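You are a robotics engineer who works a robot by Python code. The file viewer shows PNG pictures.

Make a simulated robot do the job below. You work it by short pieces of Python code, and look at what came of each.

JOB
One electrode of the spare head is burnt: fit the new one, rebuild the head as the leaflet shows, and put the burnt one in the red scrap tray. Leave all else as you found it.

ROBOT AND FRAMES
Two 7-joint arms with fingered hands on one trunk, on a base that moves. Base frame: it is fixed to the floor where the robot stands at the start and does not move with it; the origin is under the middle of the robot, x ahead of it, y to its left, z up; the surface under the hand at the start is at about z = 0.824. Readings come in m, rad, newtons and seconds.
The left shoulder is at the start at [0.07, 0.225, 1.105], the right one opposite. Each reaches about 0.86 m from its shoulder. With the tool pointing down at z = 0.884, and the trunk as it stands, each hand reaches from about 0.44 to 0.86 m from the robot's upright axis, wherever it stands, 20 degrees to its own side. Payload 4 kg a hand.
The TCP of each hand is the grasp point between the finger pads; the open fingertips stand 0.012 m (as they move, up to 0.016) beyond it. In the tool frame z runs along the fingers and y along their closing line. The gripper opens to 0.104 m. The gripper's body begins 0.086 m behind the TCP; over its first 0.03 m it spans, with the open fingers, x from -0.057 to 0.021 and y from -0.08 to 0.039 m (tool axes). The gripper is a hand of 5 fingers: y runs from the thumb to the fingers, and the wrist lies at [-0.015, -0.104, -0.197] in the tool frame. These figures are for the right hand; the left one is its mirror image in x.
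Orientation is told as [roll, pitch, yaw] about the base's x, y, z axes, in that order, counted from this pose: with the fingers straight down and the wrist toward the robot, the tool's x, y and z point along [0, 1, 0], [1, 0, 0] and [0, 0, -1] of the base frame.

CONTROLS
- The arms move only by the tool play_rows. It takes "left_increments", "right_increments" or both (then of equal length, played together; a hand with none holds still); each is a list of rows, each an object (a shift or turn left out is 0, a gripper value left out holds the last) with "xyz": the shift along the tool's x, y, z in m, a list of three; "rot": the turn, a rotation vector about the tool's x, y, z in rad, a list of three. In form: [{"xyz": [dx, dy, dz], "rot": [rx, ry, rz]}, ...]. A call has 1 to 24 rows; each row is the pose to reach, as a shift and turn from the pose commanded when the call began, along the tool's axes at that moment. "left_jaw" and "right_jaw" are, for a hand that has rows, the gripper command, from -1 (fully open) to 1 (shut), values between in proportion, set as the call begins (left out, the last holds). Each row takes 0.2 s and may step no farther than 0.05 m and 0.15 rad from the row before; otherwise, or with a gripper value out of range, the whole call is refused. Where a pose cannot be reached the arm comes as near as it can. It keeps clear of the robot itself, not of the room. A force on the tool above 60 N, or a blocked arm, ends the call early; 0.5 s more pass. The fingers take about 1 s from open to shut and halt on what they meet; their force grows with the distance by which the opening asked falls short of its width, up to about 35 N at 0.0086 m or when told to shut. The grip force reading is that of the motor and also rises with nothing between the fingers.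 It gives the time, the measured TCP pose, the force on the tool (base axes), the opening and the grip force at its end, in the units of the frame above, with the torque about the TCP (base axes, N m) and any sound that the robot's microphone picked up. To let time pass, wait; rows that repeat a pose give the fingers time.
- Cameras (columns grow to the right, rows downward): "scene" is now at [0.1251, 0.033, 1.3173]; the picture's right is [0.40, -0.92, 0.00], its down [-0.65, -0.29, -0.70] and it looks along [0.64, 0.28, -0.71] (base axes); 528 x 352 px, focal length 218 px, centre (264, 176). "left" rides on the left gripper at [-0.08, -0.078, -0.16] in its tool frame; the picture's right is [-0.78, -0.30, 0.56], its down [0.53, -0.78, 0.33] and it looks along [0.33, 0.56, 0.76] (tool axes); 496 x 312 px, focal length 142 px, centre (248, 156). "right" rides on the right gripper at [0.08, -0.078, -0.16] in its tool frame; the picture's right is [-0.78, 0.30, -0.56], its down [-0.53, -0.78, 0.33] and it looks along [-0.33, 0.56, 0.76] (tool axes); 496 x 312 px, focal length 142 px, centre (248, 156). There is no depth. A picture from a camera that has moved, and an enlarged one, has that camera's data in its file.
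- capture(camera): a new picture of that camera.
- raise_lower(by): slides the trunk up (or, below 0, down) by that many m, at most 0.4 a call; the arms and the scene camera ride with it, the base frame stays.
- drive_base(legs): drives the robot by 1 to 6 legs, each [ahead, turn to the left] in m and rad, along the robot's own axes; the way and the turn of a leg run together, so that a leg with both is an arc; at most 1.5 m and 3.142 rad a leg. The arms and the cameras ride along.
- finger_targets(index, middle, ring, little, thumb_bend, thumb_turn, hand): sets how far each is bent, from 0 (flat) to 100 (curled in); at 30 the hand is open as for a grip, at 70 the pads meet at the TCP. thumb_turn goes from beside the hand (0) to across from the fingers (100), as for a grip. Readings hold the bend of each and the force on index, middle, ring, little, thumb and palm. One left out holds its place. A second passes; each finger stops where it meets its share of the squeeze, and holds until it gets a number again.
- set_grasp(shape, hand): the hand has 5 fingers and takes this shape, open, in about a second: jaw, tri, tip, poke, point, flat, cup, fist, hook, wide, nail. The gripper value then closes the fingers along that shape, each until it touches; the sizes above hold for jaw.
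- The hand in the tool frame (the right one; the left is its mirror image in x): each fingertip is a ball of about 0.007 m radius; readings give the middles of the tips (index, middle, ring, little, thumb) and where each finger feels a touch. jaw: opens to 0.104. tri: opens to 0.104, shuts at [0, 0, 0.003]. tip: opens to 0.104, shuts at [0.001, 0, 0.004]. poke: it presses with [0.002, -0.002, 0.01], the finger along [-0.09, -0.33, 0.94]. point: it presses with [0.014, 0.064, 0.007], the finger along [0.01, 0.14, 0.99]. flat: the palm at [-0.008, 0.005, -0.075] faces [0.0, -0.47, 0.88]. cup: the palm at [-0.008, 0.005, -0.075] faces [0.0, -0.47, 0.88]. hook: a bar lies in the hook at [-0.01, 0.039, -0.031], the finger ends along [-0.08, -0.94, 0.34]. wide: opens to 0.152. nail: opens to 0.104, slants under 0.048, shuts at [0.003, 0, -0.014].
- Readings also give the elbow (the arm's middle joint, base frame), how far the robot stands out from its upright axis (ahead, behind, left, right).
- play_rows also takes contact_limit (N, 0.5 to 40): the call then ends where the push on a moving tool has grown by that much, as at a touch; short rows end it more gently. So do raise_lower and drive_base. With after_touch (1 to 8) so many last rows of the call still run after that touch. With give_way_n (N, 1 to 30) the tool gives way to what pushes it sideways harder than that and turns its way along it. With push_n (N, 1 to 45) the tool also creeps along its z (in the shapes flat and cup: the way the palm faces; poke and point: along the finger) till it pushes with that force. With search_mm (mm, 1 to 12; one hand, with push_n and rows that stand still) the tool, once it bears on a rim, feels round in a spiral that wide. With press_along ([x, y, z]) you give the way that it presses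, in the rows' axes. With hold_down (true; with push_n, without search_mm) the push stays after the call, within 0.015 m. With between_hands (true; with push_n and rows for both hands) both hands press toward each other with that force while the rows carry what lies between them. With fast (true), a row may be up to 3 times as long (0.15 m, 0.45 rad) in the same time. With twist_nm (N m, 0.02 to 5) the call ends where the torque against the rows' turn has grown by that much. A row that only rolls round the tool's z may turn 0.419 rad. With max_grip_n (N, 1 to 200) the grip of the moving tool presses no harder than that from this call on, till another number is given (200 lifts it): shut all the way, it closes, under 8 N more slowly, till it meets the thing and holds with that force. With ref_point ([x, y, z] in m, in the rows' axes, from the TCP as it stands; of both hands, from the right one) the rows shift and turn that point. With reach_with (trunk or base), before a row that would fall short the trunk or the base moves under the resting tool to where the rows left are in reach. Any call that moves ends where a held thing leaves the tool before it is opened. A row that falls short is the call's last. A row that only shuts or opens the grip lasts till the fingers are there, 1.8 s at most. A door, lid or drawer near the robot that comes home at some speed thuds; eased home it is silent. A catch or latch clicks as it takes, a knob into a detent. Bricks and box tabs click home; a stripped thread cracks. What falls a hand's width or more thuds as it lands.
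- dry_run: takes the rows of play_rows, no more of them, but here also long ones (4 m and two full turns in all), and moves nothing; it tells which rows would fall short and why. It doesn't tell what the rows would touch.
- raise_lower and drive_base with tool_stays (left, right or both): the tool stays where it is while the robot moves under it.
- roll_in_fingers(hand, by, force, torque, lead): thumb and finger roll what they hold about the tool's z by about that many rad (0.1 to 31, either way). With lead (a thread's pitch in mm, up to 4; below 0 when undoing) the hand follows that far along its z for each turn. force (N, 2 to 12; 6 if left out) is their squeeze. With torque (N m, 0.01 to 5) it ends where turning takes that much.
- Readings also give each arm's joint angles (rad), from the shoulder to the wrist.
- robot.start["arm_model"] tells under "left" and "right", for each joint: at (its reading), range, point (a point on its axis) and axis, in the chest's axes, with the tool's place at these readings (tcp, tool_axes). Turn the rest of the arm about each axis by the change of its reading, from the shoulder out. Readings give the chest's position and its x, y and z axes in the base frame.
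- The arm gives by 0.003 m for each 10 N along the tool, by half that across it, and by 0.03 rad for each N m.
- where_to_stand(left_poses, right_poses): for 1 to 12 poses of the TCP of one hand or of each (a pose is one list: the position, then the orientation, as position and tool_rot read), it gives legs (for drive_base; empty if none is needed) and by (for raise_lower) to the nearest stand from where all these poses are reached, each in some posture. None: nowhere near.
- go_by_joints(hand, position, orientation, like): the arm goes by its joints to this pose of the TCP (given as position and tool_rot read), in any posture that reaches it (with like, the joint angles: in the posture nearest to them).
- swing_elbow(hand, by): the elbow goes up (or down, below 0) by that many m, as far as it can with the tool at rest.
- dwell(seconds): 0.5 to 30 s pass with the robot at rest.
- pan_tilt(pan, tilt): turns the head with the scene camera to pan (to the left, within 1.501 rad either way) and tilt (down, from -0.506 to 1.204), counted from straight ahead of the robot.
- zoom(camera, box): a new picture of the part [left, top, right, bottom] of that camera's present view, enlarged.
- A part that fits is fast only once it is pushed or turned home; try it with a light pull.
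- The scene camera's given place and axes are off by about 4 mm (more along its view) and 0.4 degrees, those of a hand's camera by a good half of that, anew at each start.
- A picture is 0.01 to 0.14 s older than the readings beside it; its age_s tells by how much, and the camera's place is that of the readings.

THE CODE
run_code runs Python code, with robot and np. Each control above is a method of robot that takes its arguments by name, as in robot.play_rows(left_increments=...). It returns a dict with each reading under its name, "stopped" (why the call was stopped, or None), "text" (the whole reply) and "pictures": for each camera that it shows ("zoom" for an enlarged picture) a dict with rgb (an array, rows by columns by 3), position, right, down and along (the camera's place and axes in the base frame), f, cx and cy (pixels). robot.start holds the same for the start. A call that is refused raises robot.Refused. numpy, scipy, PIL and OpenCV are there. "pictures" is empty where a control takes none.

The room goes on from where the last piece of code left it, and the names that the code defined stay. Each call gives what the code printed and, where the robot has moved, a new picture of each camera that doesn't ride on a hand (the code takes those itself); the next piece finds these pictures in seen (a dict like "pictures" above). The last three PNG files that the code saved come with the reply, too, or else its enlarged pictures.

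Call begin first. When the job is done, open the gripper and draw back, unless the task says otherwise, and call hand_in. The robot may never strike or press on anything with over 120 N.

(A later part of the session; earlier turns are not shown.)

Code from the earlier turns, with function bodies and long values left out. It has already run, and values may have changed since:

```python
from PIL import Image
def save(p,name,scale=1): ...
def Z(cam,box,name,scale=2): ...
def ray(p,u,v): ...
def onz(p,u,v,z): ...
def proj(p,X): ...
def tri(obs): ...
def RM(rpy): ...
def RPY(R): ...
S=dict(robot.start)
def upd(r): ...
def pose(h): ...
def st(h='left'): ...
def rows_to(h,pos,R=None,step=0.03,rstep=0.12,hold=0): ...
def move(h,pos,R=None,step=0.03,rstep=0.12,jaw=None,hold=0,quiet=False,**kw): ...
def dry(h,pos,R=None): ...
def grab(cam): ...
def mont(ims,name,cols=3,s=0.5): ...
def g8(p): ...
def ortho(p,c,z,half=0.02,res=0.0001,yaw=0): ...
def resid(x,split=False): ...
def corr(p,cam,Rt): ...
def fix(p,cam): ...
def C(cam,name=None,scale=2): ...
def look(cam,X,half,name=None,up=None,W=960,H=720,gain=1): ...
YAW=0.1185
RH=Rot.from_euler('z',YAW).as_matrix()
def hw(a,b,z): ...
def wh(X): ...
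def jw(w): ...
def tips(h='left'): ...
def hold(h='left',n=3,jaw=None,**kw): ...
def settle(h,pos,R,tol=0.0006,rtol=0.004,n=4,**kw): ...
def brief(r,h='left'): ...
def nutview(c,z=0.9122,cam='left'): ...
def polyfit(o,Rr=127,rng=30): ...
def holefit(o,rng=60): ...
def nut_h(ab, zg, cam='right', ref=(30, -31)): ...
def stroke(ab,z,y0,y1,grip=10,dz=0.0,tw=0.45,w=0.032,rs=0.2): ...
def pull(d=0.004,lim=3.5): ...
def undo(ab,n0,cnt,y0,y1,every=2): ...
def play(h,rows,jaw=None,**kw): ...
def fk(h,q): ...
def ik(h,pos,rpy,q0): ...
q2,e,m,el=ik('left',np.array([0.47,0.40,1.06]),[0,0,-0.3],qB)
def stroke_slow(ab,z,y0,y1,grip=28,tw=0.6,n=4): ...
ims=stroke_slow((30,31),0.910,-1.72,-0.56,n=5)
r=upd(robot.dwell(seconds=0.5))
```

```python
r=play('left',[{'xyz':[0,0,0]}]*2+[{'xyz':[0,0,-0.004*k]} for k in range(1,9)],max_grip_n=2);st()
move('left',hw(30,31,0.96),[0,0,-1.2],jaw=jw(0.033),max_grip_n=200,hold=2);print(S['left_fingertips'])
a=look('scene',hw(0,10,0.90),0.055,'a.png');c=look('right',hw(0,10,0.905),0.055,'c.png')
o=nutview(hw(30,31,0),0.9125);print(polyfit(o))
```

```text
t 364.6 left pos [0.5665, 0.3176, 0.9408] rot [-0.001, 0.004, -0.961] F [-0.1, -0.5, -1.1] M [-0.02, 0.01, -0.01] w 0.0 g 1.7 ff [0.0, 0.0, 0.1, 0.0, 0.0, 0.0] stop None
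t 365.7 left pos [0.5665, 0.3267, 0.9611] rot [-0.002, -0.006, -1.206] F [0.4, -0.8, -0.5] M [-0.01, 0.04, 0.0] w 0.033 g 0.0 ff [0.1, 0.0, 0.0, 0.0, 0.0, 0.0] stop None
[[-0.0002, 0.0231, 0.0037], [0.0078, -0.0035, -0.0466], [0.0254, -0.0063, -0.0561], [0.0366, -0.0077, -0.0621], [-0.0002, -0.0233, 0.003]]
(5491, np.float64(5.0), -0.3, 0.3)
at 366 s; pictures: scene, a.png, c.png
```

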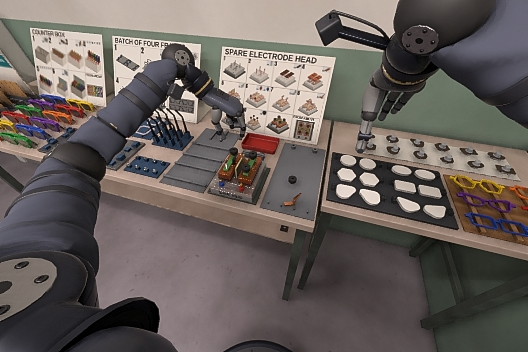

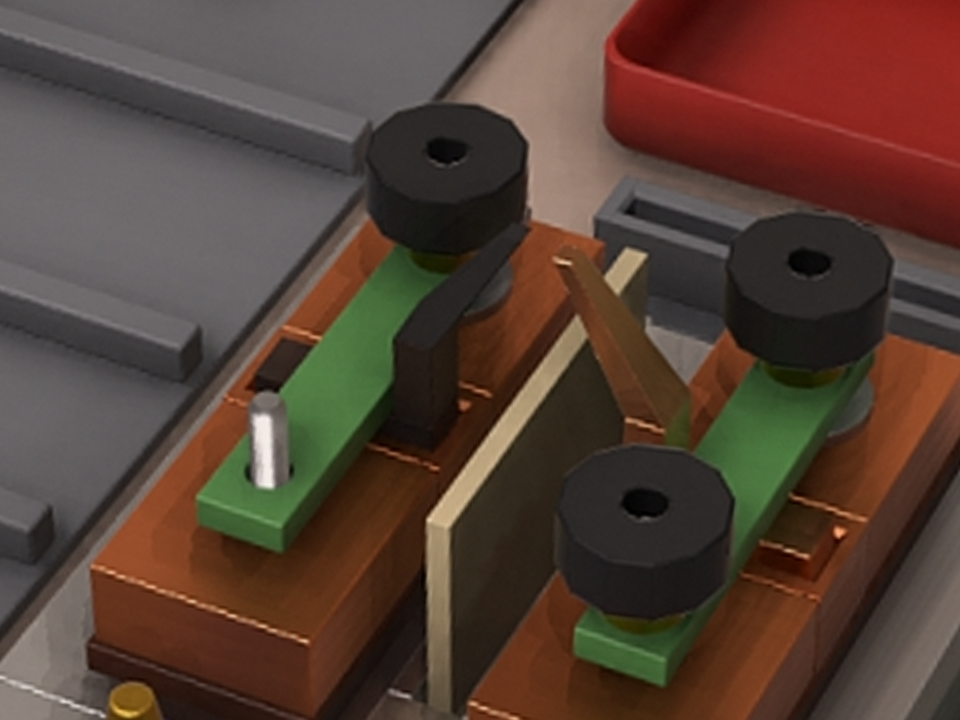

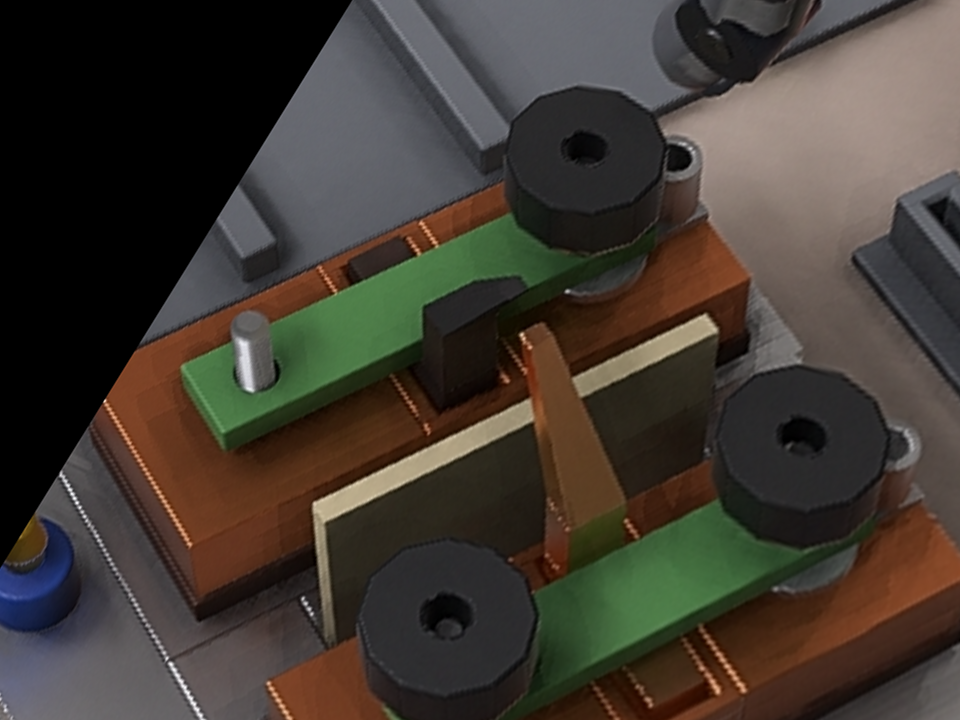

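```python
def nut_rel(c,ztop):
    o=nutview(c,ztop);s,th,da,db=polyfit(o)
    X=np.array([c[0],c[1],0])+RH@np.array([da/1000,db/1000,0])
    return X,th,s,o
def center_on(c,ztop,z,yaw,tol=0.0005,n=4,off=(0,0)):
    for i in range(n):
        X,th,s,o=nut_rel(c,ztop);p,R=pose('left')
        X=X+R@np.array([off[0],off[1],0]);e=X[:2]-p[:2]
        if np.linalg.norm(e)<tol and abs(p[2]-z)<0.001 or i==n-1: break
        move('left',[X[0],X[1],z],[0,0,yaw],hold=1,quiet=True)
    print('centred',i,(e*1000).round(1),'z',p[2],'facet',th,s)
    return th
def break_stroke(ab,ztop,y0,y1,grip=16,n=5,lim=7,tw=0.5,off=(0,0)):
    z=ztop-0.0025;c=hw(*ab,0)
    hold('left',2,jw(0.032),max_grip_n=200)
    move('left',hw(*ab,z),[0,0,y0],hold=1,rstep=0.145,step=0.01,quiet=True)
    center_on(c,ztop,z,y0,off=off)
    hold('left',7,1,max_grip_n=grip);print(wh(pose('left')[0]),S['left_touch'][0],S['left_touch'][4],S['left_mean force'])
    ims=[]
    for i in range(n):
        d=-(y1-y0)/n
        r=play('left',[{'rot':[0,0,d*k/2]} for k in (1,2,2,2)],twist_nm=tw)
        X,th,s,o=nut_rel(c,ztop);ims.append(o);p,R=pose('left')
        F=R.T@np.array(S['left_wrist_force'])
        print('yaw',S['left_tool_rot'][2],'Ftool',F.round(1),'Mz',S['left_moment'][2],'w',S['left_gripper_width'],'facet',th,s,'nut in tool',((R.T@(X-p))[:2]*1000).round(1),'tipx',S['left_fingertips'][0][0],S['left_fingertips'][4][0],r['stopped'])
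        if r['stopped'] or np.linalg.norm(F[:2])>lim or S['left_gripper_width']<0.014: break
    return ims
move('left',hw(30,31,0.925),[0,0,-1.6],step=0.015,hold=1)
move('left',hw(30,31,0.910),[0,0,-1.6],step=0.005,hold=1,contact_limit=4)
ims=break_stroke((30,31),0.9124,-1.65,-0.75,n=7)
mont(ims,'a.png',4,0.7)
```

```text
t 367.2 left pos [0.5655, 0.3272, 0.9234] rot [-0.001, -0.003, -1.598] F [-0.5, -0.3, -0.9] M [0.01, 0.03, 0.01] w 0.0333 g 0.1 ff [0.0, 0.0, 0.1, 0.1, 0.1, 0.0] stop None
t 368.2 left pos [0.5672, 0.3271, 0.9112] rot [0.001, 0.009, -1.599] F [0.5, 1.2, 0.5] M [-0.01, -0.01, 0.02] w 0.0333 g 0.1 ff [0.0, 0.0, 0.1, 0.0, 0.1, 0.0] stop None
centred 3 [-1.7  0.4] z 0.91 facet 4.0 5296
[32.1    31.9     0.9096] [0.0005, 0.0129, 0.0045] [-0.0006, -0.0108, 0.0016] [-0.64, -0.48, 0.17]
yaw -1.524 Ftool [-3.6  1.1  0.3] Mz -0.14 w 0.02 facet 5.0 4476 nut in tool [ 3.2 -1.2] tipx 0.0001 0.0019 None
yaw -1.4 Ftool [-4.   0.4 -0.6] Mz -0.14 w 0.0198 facet 6.0 4639 nut in tool [ 3.9 -1.7] tipx 0.0001 0.0032 None
yaw -1.272 Ftool [ 3.  -0.4 -0.4] Mz -0.14 w 0.0192 facet 5.0 4173 nut in tool [-2.7 -1.7] tipx 0.0 0.0016 None
yaw -1.142 Ftool [ 4.1  1.3 -0.1] Mz -0.15 w 0.0188 facet 6.0 4356 nut in tool [-6.7 -1.6] tipx 0.0 0.0035 None
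yaw -1.018 Ftool [ 5.1  1.8 -0.1] Mz -0.29 w 0.0188 facet 6.0 3747 nut in tool [-2.7 -5.6] tipx 0.0 0.0038 None
yaw -0.883 Ftool [6.2 2.6 0.1] Mz -0.27 w 0.0197 facet 13.0 4119 nut in tool [-3.5 -4.6] tipx 0.0 0.0026 None
yaw -0.755 Ftool [ 7.8 -0.  -0.2] Mz -0.23 w 0.02 facet 21.0 4386 nut in tool [-11.   -3.1] tipx 0.0 0.0026 None
at 381 s; pictures: scene, a.png
```

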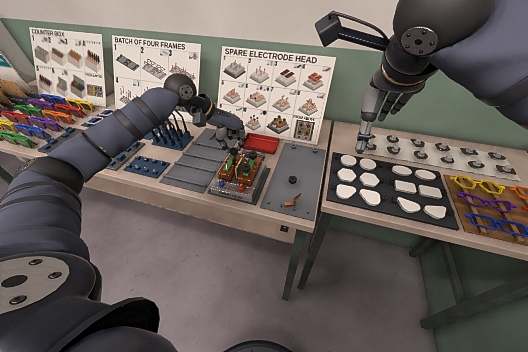

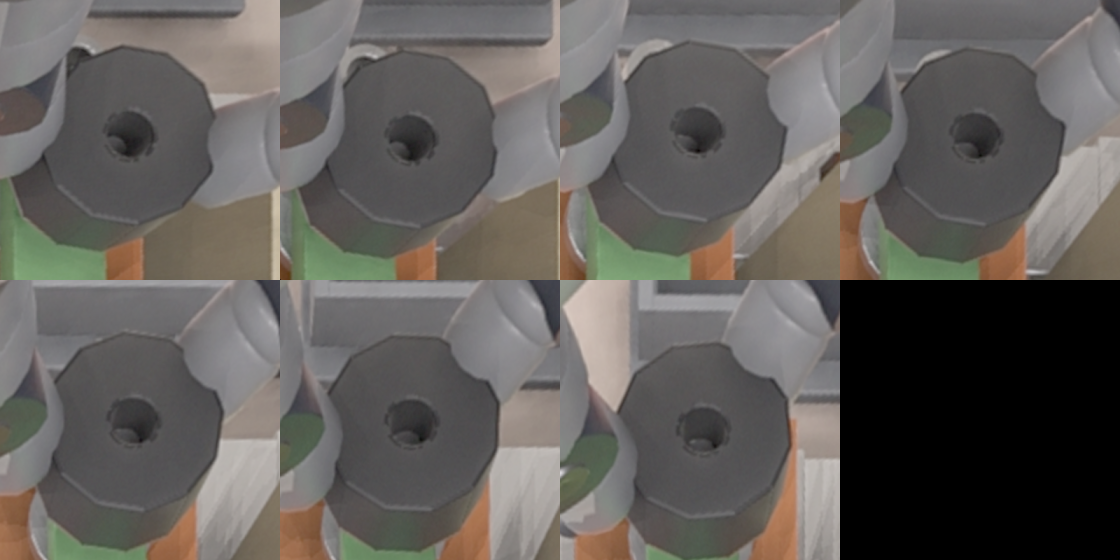

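```python
def nut_rel(c,ztop):
    o=nutview(c,ztop);s,th,da,db=polyfit(o)
    X=np.array([c[0],c[1],ztop])+RH@np.array([da/1000,db/1000,0])
    return X,th,s,o
ims=break_stroke((30,31),0.9124,-1.7,-0.65,n=7)
ims+=break_stroke((30,31),0.9124,-1.7,-0.65,n=7)
mont(ims,'a.png',5,0.6)
```

```text
centred 3 [-1.4  1.3] z 0.9104 facet 23.0 5400
[32.1    30.8     0.9101] [-0.001, 0.013, 0.003] [0.0014, -0.0113, 0.0032] [0.31, 0.14, 0.21]
yaw -1.554 Ftool [-0.8  0.8  0.1] Mz -0.03 w 0.0232 facet 22.0 4451 nut in tool [-0.1  0.2] tipx -0.0007 0.0017 None
yaw -1.404 Ftool [-1.2 -0.8  0.8] Mz -0.12 w 0.022 facet 24.0 4002 nut in tool [ 0.4 -0.1] tipx -0.0004 0.003 None
yaw -1.255 Ftool [-0.3  0.9  0.5] Mz -0.18 w 0.0211 facet 25.0 3950 nut in tool [1.7 1.3] tipx -0.0004 0.0036 None
yaw -1.109 Ftool [1.7 0.1 0.4] Mz -0.18 w 0.0206 facet 11.0 4197 nut in tool [-1.2  1.6] tipx -0.0003 0.0011 None
yaw -0.96 Ftool [0.7 1.3 0.2] Mz -0.18 w 0.0206 facet 21.0 4062 nut in tool [-1.6  1. ] tipx -0.0003 0.0004 None
yaw -0.806 Ftool [ 2.5 -1.2  0.3] Mz -0.14 w 0.021 facet 3.0 4252 nut in tool [-1.5  0.3] tipx -0.0003 -0.001 None
yaw -0.657 Ftool [ 2.3 -0.9 -0. ] Mz -0.1 w 0.0208 facet 16.0 4168 nut in tool [-0.4  0.4] tipx -0.0003 -0.0028 None
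centred 3 [ 1.  -0.6] z 0.9099 facet 15.0 4862
[29.2    33.8     0.9097] [0.0023, 0.0143, 0.0041] [0.0022, -0.0109, 0.0025] [-0.66, -0.34, 0.05]
yaw -1.556 Ftool [-2.7  0.8  0.1] Mz -0.04 w 0.0237 facet 16.0 4529 nut in tool [1.3 1.9] tipx -0.0017 0.0002 None
yaw -1.403 Ftool [-1.5  1.6  0.9] Mz -0.05 w 0.0237 facet 16.0 4384 nut in tool [-0.6  2.3] tipx -0.0022 0.0012 None
yaw -1.257 Ftool [-1.6  1.9  0. ] Mz -0.11 w 0.0222 facet 27.0 4239 nut in tool [1.5 1.4] tipx -0.0001 0.0007 None
yaw -1.107 Ftool [-1.2  2.4  0.2] Mz -0.07 w 0.0219 facet 9.0 4000 nut in tool [-0.1  1.7] tipx -0.0001 -0.0011 None
yaw -0.957 Ftool [-1.8  2.2  0.7] Mz -0.06 w 0.0216 facet 18.0 4353 nut in tool [-0.1  1.6] tipx -0.0006 -0.0024 None
yaw -0.808 Ftool [-4.1  1.1 -0. ] Mz -0.08 w 0.0217 facet 29.0 4420 nut in tool [-1.8  1.5] tipx -0.0003 -0.0022 None
yaw -0.655 Ftool [-2.6  0.4  0.5] Mz -0.04 w 0.0219 facet 5.0 4309 nut in tool [-0.9  2.2] tipx 0.0001 -0.0018 None
at 412 s; pictures: scene, a.png
```

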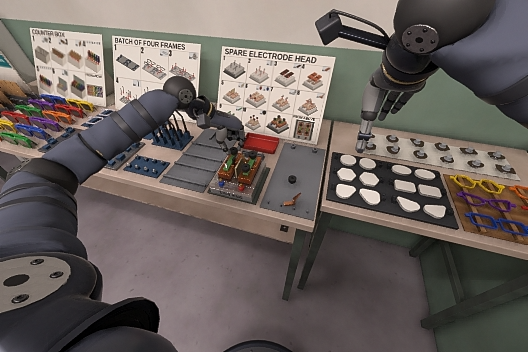

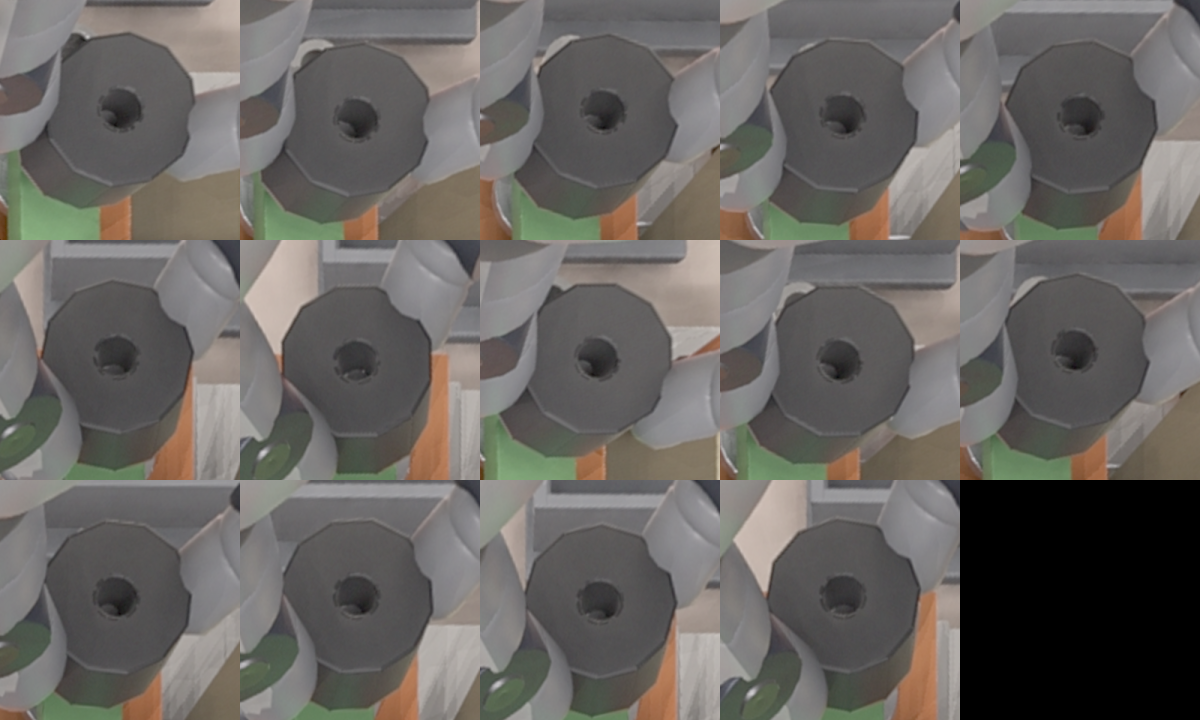

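```python
nLB=undo((29.8,30.8),2,14,-1.75,-0.58,every=7)
a=look('scene',hw(30,31,0.905),0.03,'a.png')
```

```text
[27.9    32.3     0.9093] -> [28.     29.8     0.9106] yaw -0.583 F [-0.17, -3.26, 0.05] Mz -0.03 w 0.0188 ff 10.0 7.0 None
[28.4    31.4     0.9099] -> [28.5    30.5     0.9102] yaw -0.575 F [0.84, -2.17, 0.02] Mz -0.03 w 0.0206 ff 10.2 8.0 None
[28.8    32.1     0.9083] -> [29.     29.5     0.9094] yaw -0.582 F [1.77, -3.37, 0.09] Mz -0.02 w 0.019 ff 11.1 7.2 None
[30.3    31.9     0.9111] -> [29.4    31.6     0.9121] yaw -0.579 F [1.14, -2.74, -0.31] Mz -0.05 w 0.0196 ff 9.9 7.4 None
[29.1    31.5     0.9122] -> [30.4   30.6    0.912] yaw -0.58 F [1.43, 0.39, -0.5] Mz -0.04 w 0.0226 ff 4.8 3.4 None
[29.     29.6     0.9115] -> [29.4    29.1     0.9118] yaw -0.583 F [1.72, 0.31, -0.05] Mz -0.02 w 0.0224 ff 9.1 8.1 None
[28.3    30.4     0.9119] -> [30.4    29.5     0.9128] yaw -0.578 F [1.38, -2.42, 0.0] Mz -0.02 w 0.019 ff 10.1 7.7 None
  pull 0.0005 [1.8, -1.5, -1.4] None STOP
9 (np.float64(0.9139), np.float64(0.2), 14.0)
[29.8    30.7     0.9113] -> [28.9    29.7     0.9115] yaw -0.58 F [-0.27, -2.77, -0.05] Mz -0.03 w 0.0208 ff 9.0 6.9 None
[30.     29.3     0.9105] -> [32.2    29.      0.9103] yaw -0.583 F [2.64, 0.08, 0.2] Mz -0.03 w 0.019 ff 10.8 9.0 None
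[29.8    30.5     0.9112] -> [30.8   29.8    0.912] yaw -0.569 F [1.19, -0.44, 0.58] Mz -0.02 w 0.0219 ff 3.9 2.6 None
[29.9    30.4     0.9139] -> [30.4    29.9     0.9139] yaw -0.578 F [2.05, -0.31, -0.03] Mz -0.04 w 0.0206 ff 9.9 8.5 None
[29.9    30.6     0.9121] -> [31.3   31.     0.913] yaw -0.571 F [1.46, 0.43, 0.02] Mz -0.03 w 0.0195 ff 9.5 8.1 None
[30.     28.7     0.9104] -> [29.4    28.2     0.9111] yaw -0.577 F [1.09, -1.38, 0.27] Mz -0.02 w 0.0187 ff 4.9 3.2 None
[29.4    31.1     0.9124] -> [30.8    29.3     0.9124] yaw -0.578 F [1.32, -0.06, 0.35] Mz -0.05 w 0.0198 ff 10.2 8.4 None
  pull 0.0004 [2.5, 0.6, 0.0] None STOP
16 (np.float64(0.9152), np.float64(0.1), 13.4)
at 540 s; pictures: scene, a.png
```

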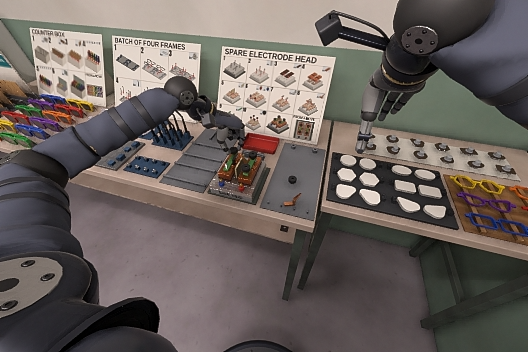

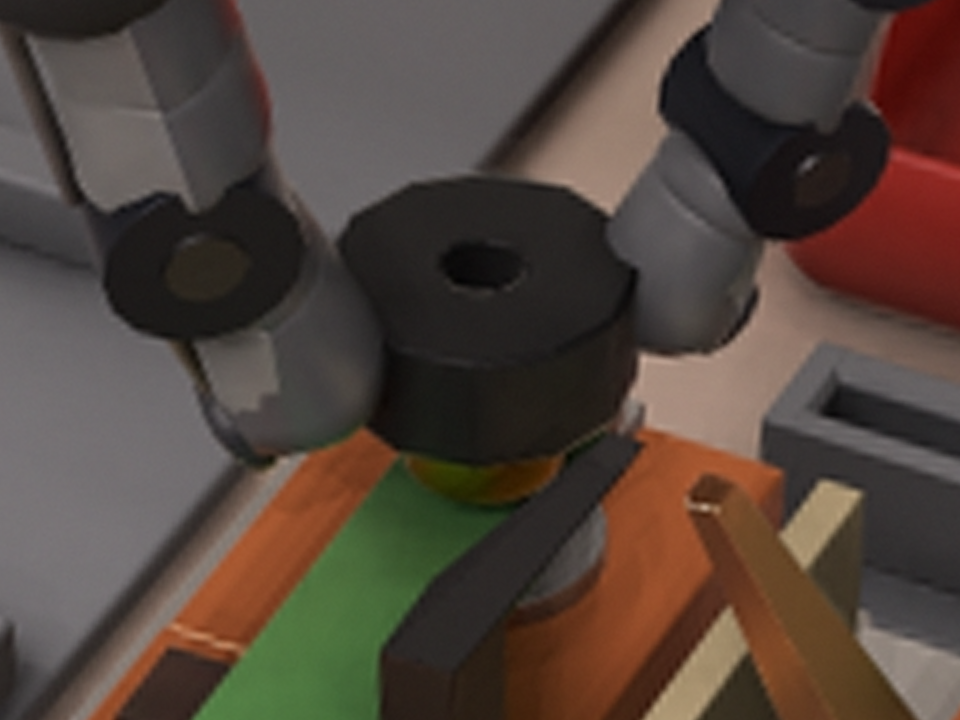

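```python
nLB=undo((29.8,30.8),nLB,12,-1.75,-0.58,every=1)
a=look('scene',hw(30,31,0.905),0.03,'a.png')
```

```text
[30.7    29.4     0.9121] -> [30.8    30.3     0.9123] yaw -0.579 F [1.03, 0.26, 0.64] Mz -0.05 w 0.0209 ff 5.7 5.3 None
  pull -0.0003 [2.0, 0.4, -1.9] None STOP
17 (np.float64(0.9153), np.float64(0.4), 13.9)
[30.9    29.7     0.9128] -> [30.7    29.2     0.9123] yaw -0.578 F [3.02, 1.28, 0.19] Mz -0.01 w 0.0182 ff 10.2 8.5 None
  pull 0.0002 [2.1, 1.2, -2.3] None STOP
18 (np.float64(0.9155), np.float64(0.5), 13.7)
[28.6   29.9    0.914] -> [30.7    29.1     0.9136] yaw -0.577 F [2.51, 0.3, -0.15] Mz -0.05 w 0.0179 ff 10.2 8.4 None
  pull 0.0007 [2.5, -0.2, -1.0] None STOP
19 (np.float64(0.9157), np.float64(0.5), 13.5)
[29.1    30.3     0.9139] -> [29.4    28.8     0.9153] yaw -0.584 F [0.6, -2.05, -0.09] Mz 0.0 w 0.0196 ff 5.3 3.5 None
  pull -0.0002 [0.0, -2.1, -1.2] None STOP
20 (np.float64(0.9158), np.float64(0.3), 15.9)
[30.3    29.7     0.9137] -> [30.6    31.6     0.9149] yaw -0.577 F [0.72, -2.05, 0.12] Mz -0.02 w 0.0187 ff 10.8 8.4 None
  pull 0.0004 [2.8, -2.4, -0.6] None STOP
21 (np.float64(0.9161), np.float64(0.5), 14.4)
[28.2    31.1     0.9125] -> [28.9    29.4     0.9137] yaw -0.583 F [-1.25, -4.5, -0.11] Mz -0.03 w 0.02 ff 10.0 7.7 None
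  pull 0.0003 [-0.4, -2.1, 0.0] None STOP
22 (np.float64(0.9163), np.float64(0.3), 15.2)
[29.7    30.6     0.9133] -> [28.8    31.4     0.9137] yaw -0.579 F [1.12, -1.09, 0.34] Mz -0.03 w 0.0226 ff 9.9 7.5 None
  pull 0.0019 [1.4, -1.5, -0.7] [1.81, -2.09, -0.77] free?
23 (np.float64(0.9191), np.float64(6.3), 14.2)
at 612 s; pictures: scene, a.png
```

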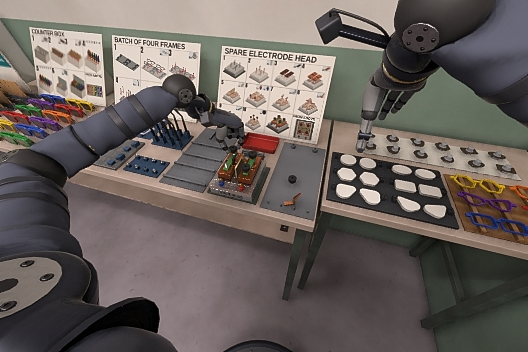

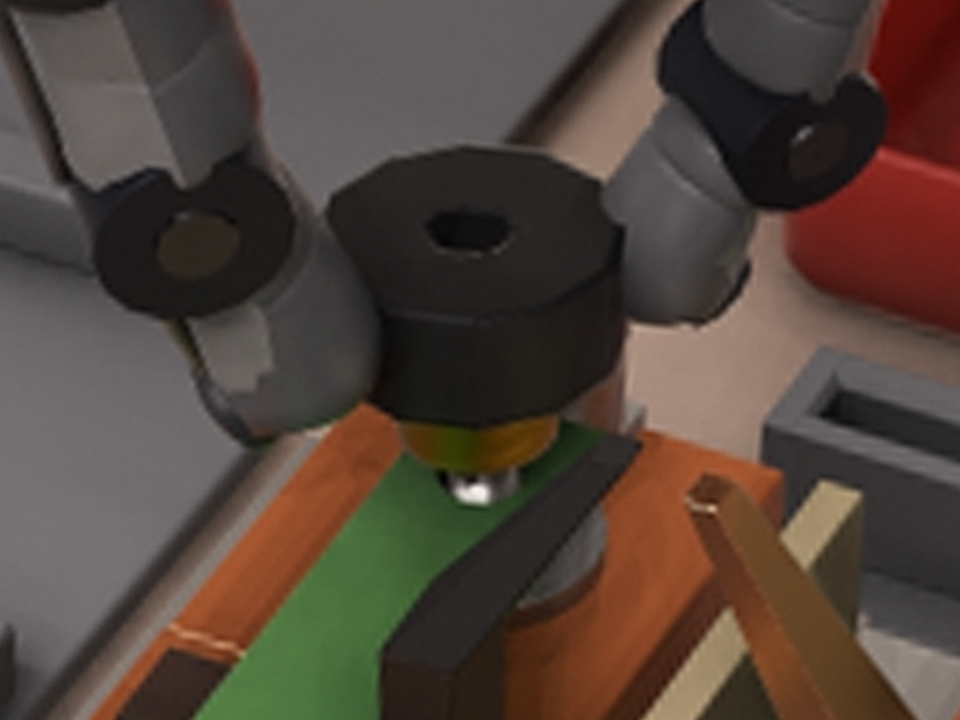

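```python
r=play('left',[{'xyz':(pose('left')[1].T@np.array([0.0005,-0.0006,0.003*k])).tolist()} for k in range(1,7)],contact_limit=6);st()
if not r['stopped']:
    p,R=pose('left')
    move('left',[p[0],p[1],0.985],None,step=0.01)
    a=look('scene',hw(25,31,0.93),0.06,'a.png')
    move('left',[0.65,0.14,0.985],[0,0,-0.5],step=0.025)
    move('left',[0.65,0.14,0.856],[0,0,-0.5],step=0.02,hold=1);print(S['left_joint angles'],S['left_elbow'])
    r=move('left',[0.65,0.14,0.839],[0,0,-0.5],step=0.002,contact_limit=2.5)
    b=look('scene',[0.65,0.14,0.84],0.035,'b.png',gain=1.4)
```

```text
t 613.8 left pos [0.5657, 0.3267, 0.9339] rot [0.002, -0.002, -0.581] F [0.4, 0.4, -0.7] M [-0.02, -0.03, 0.0] w 0.0218 g 9.9 ff [8.5, 0.0, 0.0, 0.0, 8.5, 0.0] stop None
t 615.4 left pos [0.5661, 0.326, 0.9848] rot [0.002, -0.002, -0.581] F [0.2, -0.2, 0.2] M [0.02, -0.01, -0.03] w 0.0218 g 10.2 ff [8.6, 0.0, 0.0, 0.0, 8.6, 0.0] stop None
t 617.7 left pos [0.649, 0.1396, 0.9854] rot [0.002, 0.005, -0.498] F [-0.7, 0.7, -0.5] M [0.03, 0.02, 0.01] w 0.0215 g 10.0 ff [8.2, 0.0, 0.1, 0.0, 8.1, 0.0] stop None
t 619.6 left pos [0.6527, 0.1421, 0.8572] rot [-0.003, 0.0, -0.5] F [-0.3, 0.0, -0.1] M [0.03, -0.01, 0.02] w 0.0215 g 10.1 ff [8.1, 0.0, 0.1, 0.0, 8.1, 0.0] stop None
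[1.155, 0.621, -1.115, 1.473, 1.047, -1.101, 0.278] [0.3303, 0.4001, 1.0117]
t 622.1 left pos [0.6488, 0.138, 0.842] rot [-0.003, -0.002, -0.5] F [0.2, -0.3, 0.7] M [0.03, -0.02, 0.01] w 0.0214 g 9.8 ff [8.6, 0.1, 0.0, 0.1, 8.3, 0.1] stop stopped in row 10 (left hand): the force on the tool changed by as much as was asked; the commanded pose now lies on the row's line, as far along as the tool got
at 622 s; pictures: scene, a.png, b.png
```

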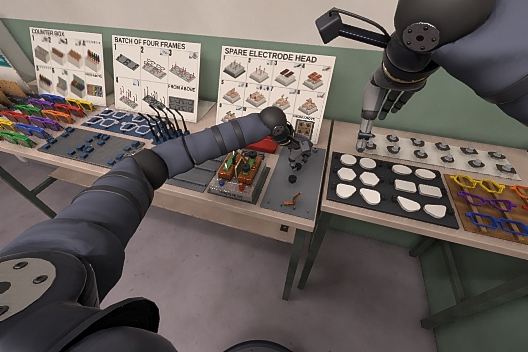

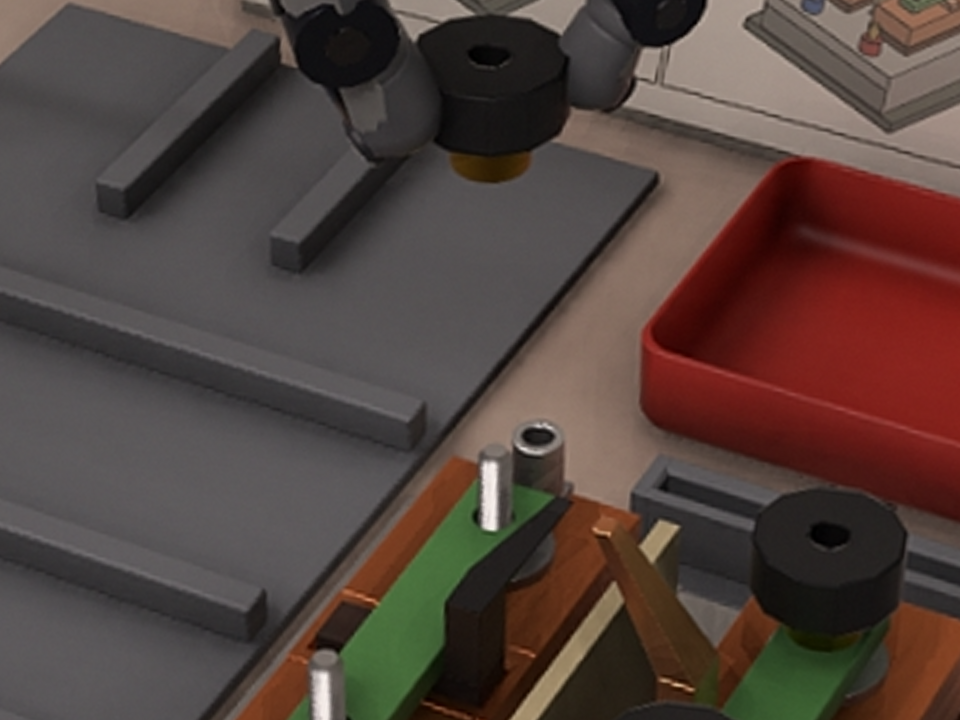

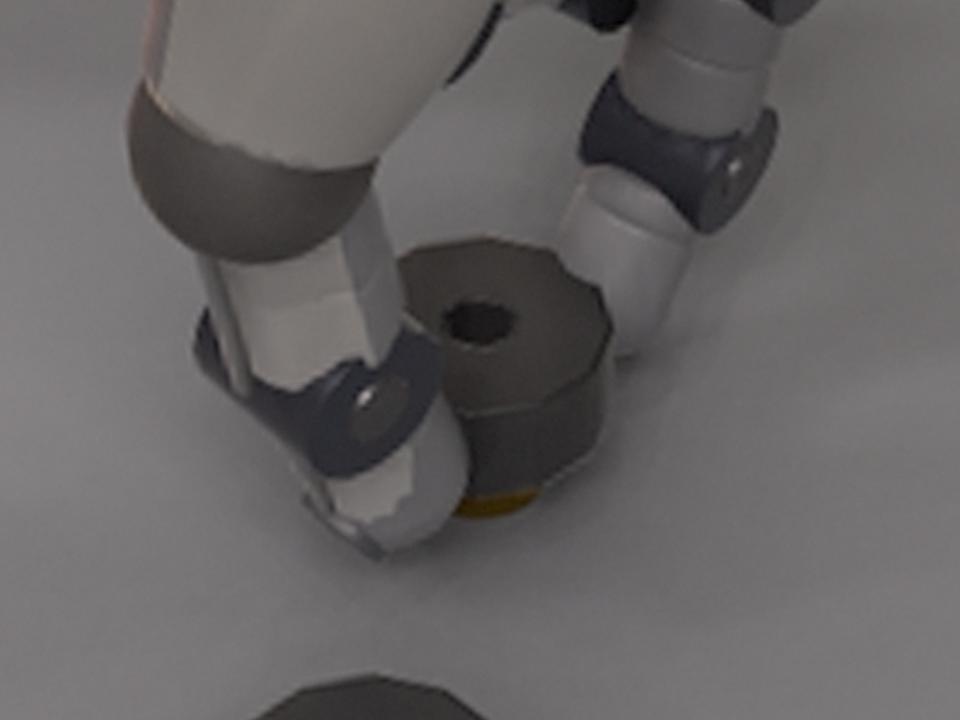

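```python
hold('left',4,jw(0.04))
p,R=pose('left');NUT2=p.copy()
move('left',p+[0,0,0.03],None,step=0.006,max_grip_n=200)
move('left',[0.65,0.14,0.99],None,step=0.03)
move('left',[0.60,0.40,0.97],[0,0,0],step=0.03,hold=1)
t1=look('left',hw(0,22,0.89),0.055,'a.png',up=RH@[1,0,0])
move('left',[0.60,0.33,0.97],[0,0,0],step=0.03,hold=1)
t2=look('left',hw(0,22,0.89),0.055,'b.png',up=RH@[1,0,0])
t3=look('scene',hw(0,22,0.89),0.05,'c.png')
print(wh(t1['position']),wh(t2['position']))
```

```text
t 625.7 left pos [0.6494, 0.1377, 0.8718] rot [-0.003, -0.002, -0.5] F [0.1, -0.4, 0.6] M [0.02, 0.01, 0.02] w 0.041 g 0.0 ff [0.0, 0.0, 0.0, 0.0, 0.1, 0.0] stop None
t 627.0 left pos [0.65, 0.1406, 0.9907] rot [-0.001, 0.0, -0.5] F [-0.2, 0.2, 0.1] M [0.01, 0.0, -0.03] w 0.0413 g 0.1 ff [0.0, 0.1, 0.0, 0.0, 0.0, 0.0] stop None
t 629.3 left pos [0.6002, 0.4003, 0.9714] rot [-0.002, -0.009, -0.001] F [0.5, 0.3, 0.3] M [0.01, 0.01, 0.0] w 0.0413 g 0.0 ff [0.0, 0.1, 0.0, 0.1, 0.1, 0.0] stop None
t 630.5 left pos [0.6002, 0.3299, 0.97] rot [0.001, 0.002, -0.001] F [0.1, 0.1, 0.6] M [0.01, 0.03, 0.02] w 0.0413 g 0.0 ff [0.0, 0.0, 0.0, 0.0, 0.0, 0.0] stop None
[-17.7     27.7      1.1303] [-24.     -42.4      1.1281]
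at 631 s; pictures: scene, a.png, b.png, c.png
```

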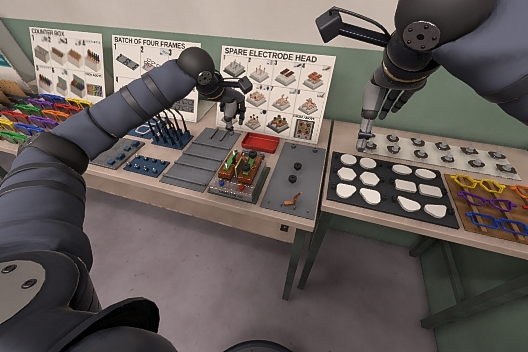

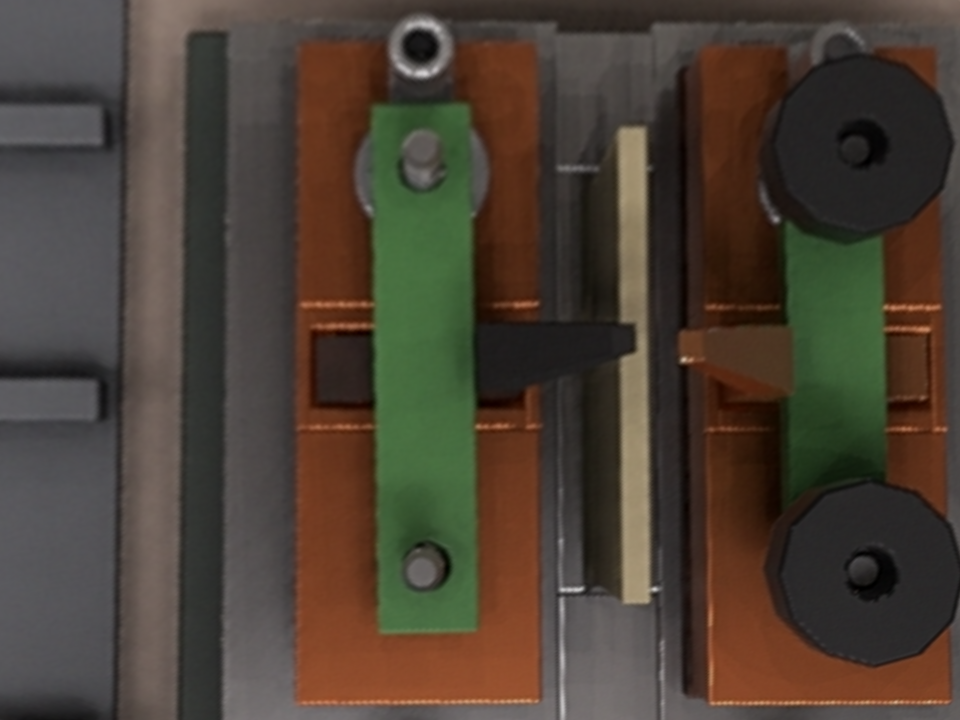

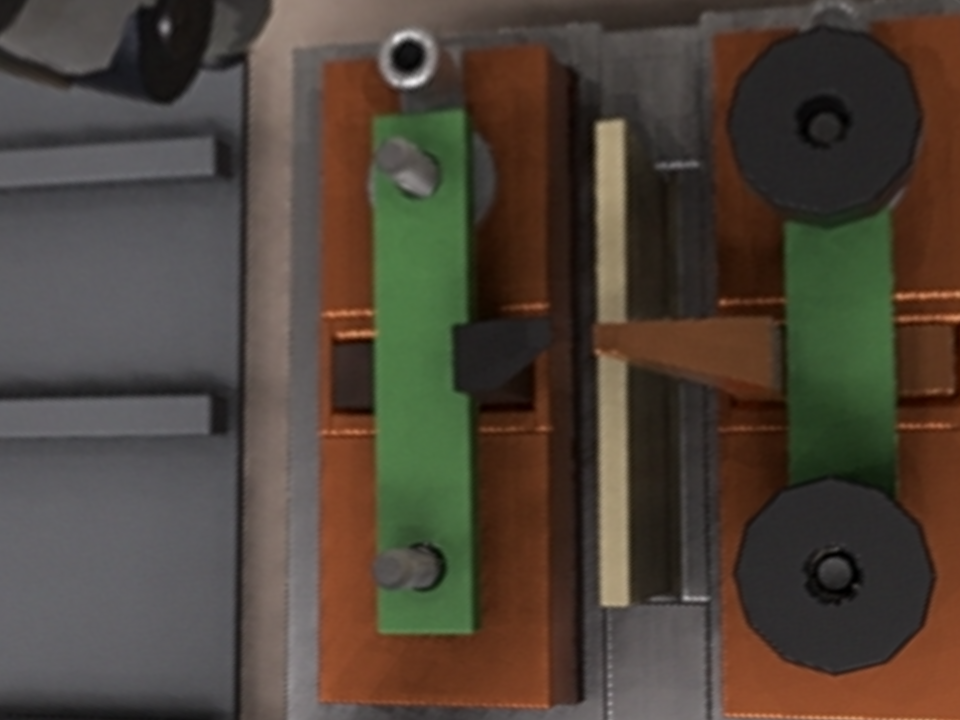

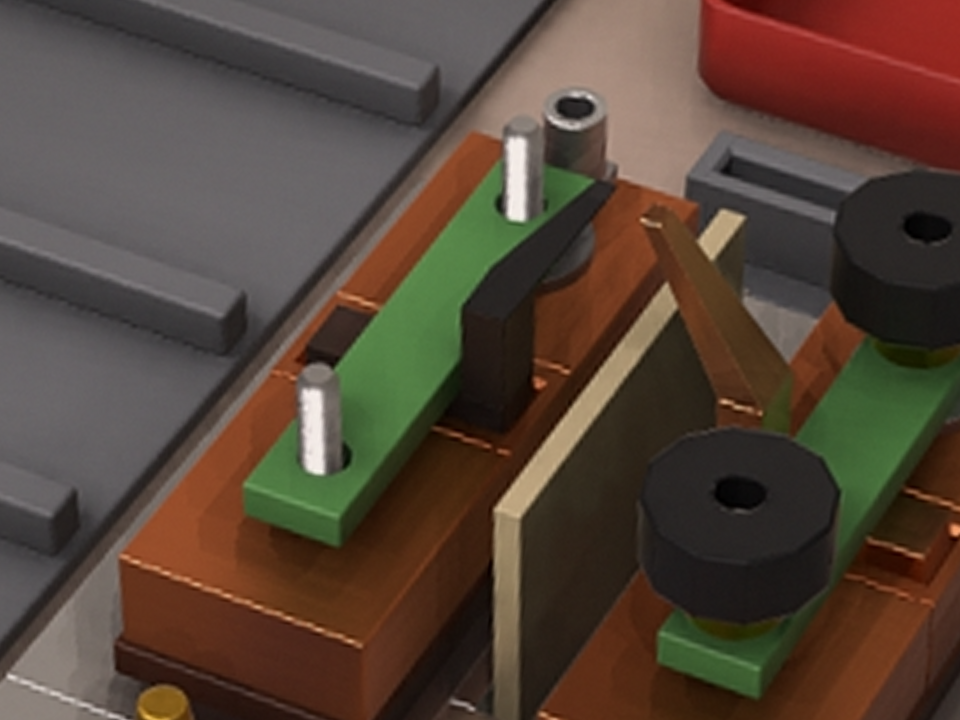

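```python
for n,a,b,c in [('studF',(424,568),(391,570),(318,374)),('studB',(423,147),(393,156),(521,125)),('barFL',(380,632),(379,632),(245,487)),('barFR',(478,629),(474,632),(337,512)),('shoulderFL',(478,393),(456,392),(465,305)),('lug',(421,46),(407,58),(574,107)),('blockFL',(297,702),(320,700),(121,558)),('blockFR',(539,701),(551,706),(359,645)),('footFL',(316,401),(334,407),(305,346)),('tip',(635,352),(552,343),(612,196))]:
    X,res=tri([(t1,*a),(t2,*b),(t3,*c)]);print(n,wh(X),res)
for n,u,v,z in [('barBL',373,105,.891),('barBR',470,103,.891),('pocketBL',310,326,.882),('pocketFL',310,405,.882),('pocketFR',525,402,.882),('footBL',316,335,.886),('footFL',316,401,.886)]: print(n,wh(onz(t1,u,v,z)))
lm=look('left',[0.58,0.46,0.83],0.17,'a.png',up=RH@[1,0,0])
ls=look('scene',[0.58,0.46,0.83],0.12,'b.png')
o=ortho(t1,hw(0,28,0),0.882,0.025,0.00005,YAW);Image.fromarray((255*(o/255.)**0.6).astype(np.uint8)).save('c.png')
```

```text
studF [-30.9     30.2      0.9082] [0.0004 0.0004 0.0001]
studB [28.7    30.4     0.9082] [0.0004 0.0005 0.0001]
barFL [-40.9     36.7      0.8933] [0.0003 0.0003 0.0005]
barFR [-40.5     22.1      0.8944] [0.0003 0.0005 0.0002]
shoulderFL [-5.7    22.      0.9042] [0.0007 0.0003 0.0006]
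lug [45.8    30.9     0.8994] [0.0004 0.0005 0.0003]
blockFL [-52.3     49.6      0.8842] [0.0004 0.0002 0.0004]
blockFR [-52.3     12.6      0.8844] [0.0002 0.0003 0.0001]
footFL [-6.3    46.8     0.8874] [0.0004 0.0003 0.0003]
tip [-1.6     2.3     0.9279] [0.0006 0.0003 0.0007]
barBL [39.2   38.5    0.891]
barBR [39.6   23.6    0.891]
pocketBL [ 5.9   48.6    0.882]
pocketFL [-6.5   48.5    0.882]
pocketFR [-6.    14.7    0.882]
footBL [ 4.1   47.4    0.886]
footFL [-6.1   47.3    0.886]
at 631 s; pictures: a.png, b.png, c.png
```

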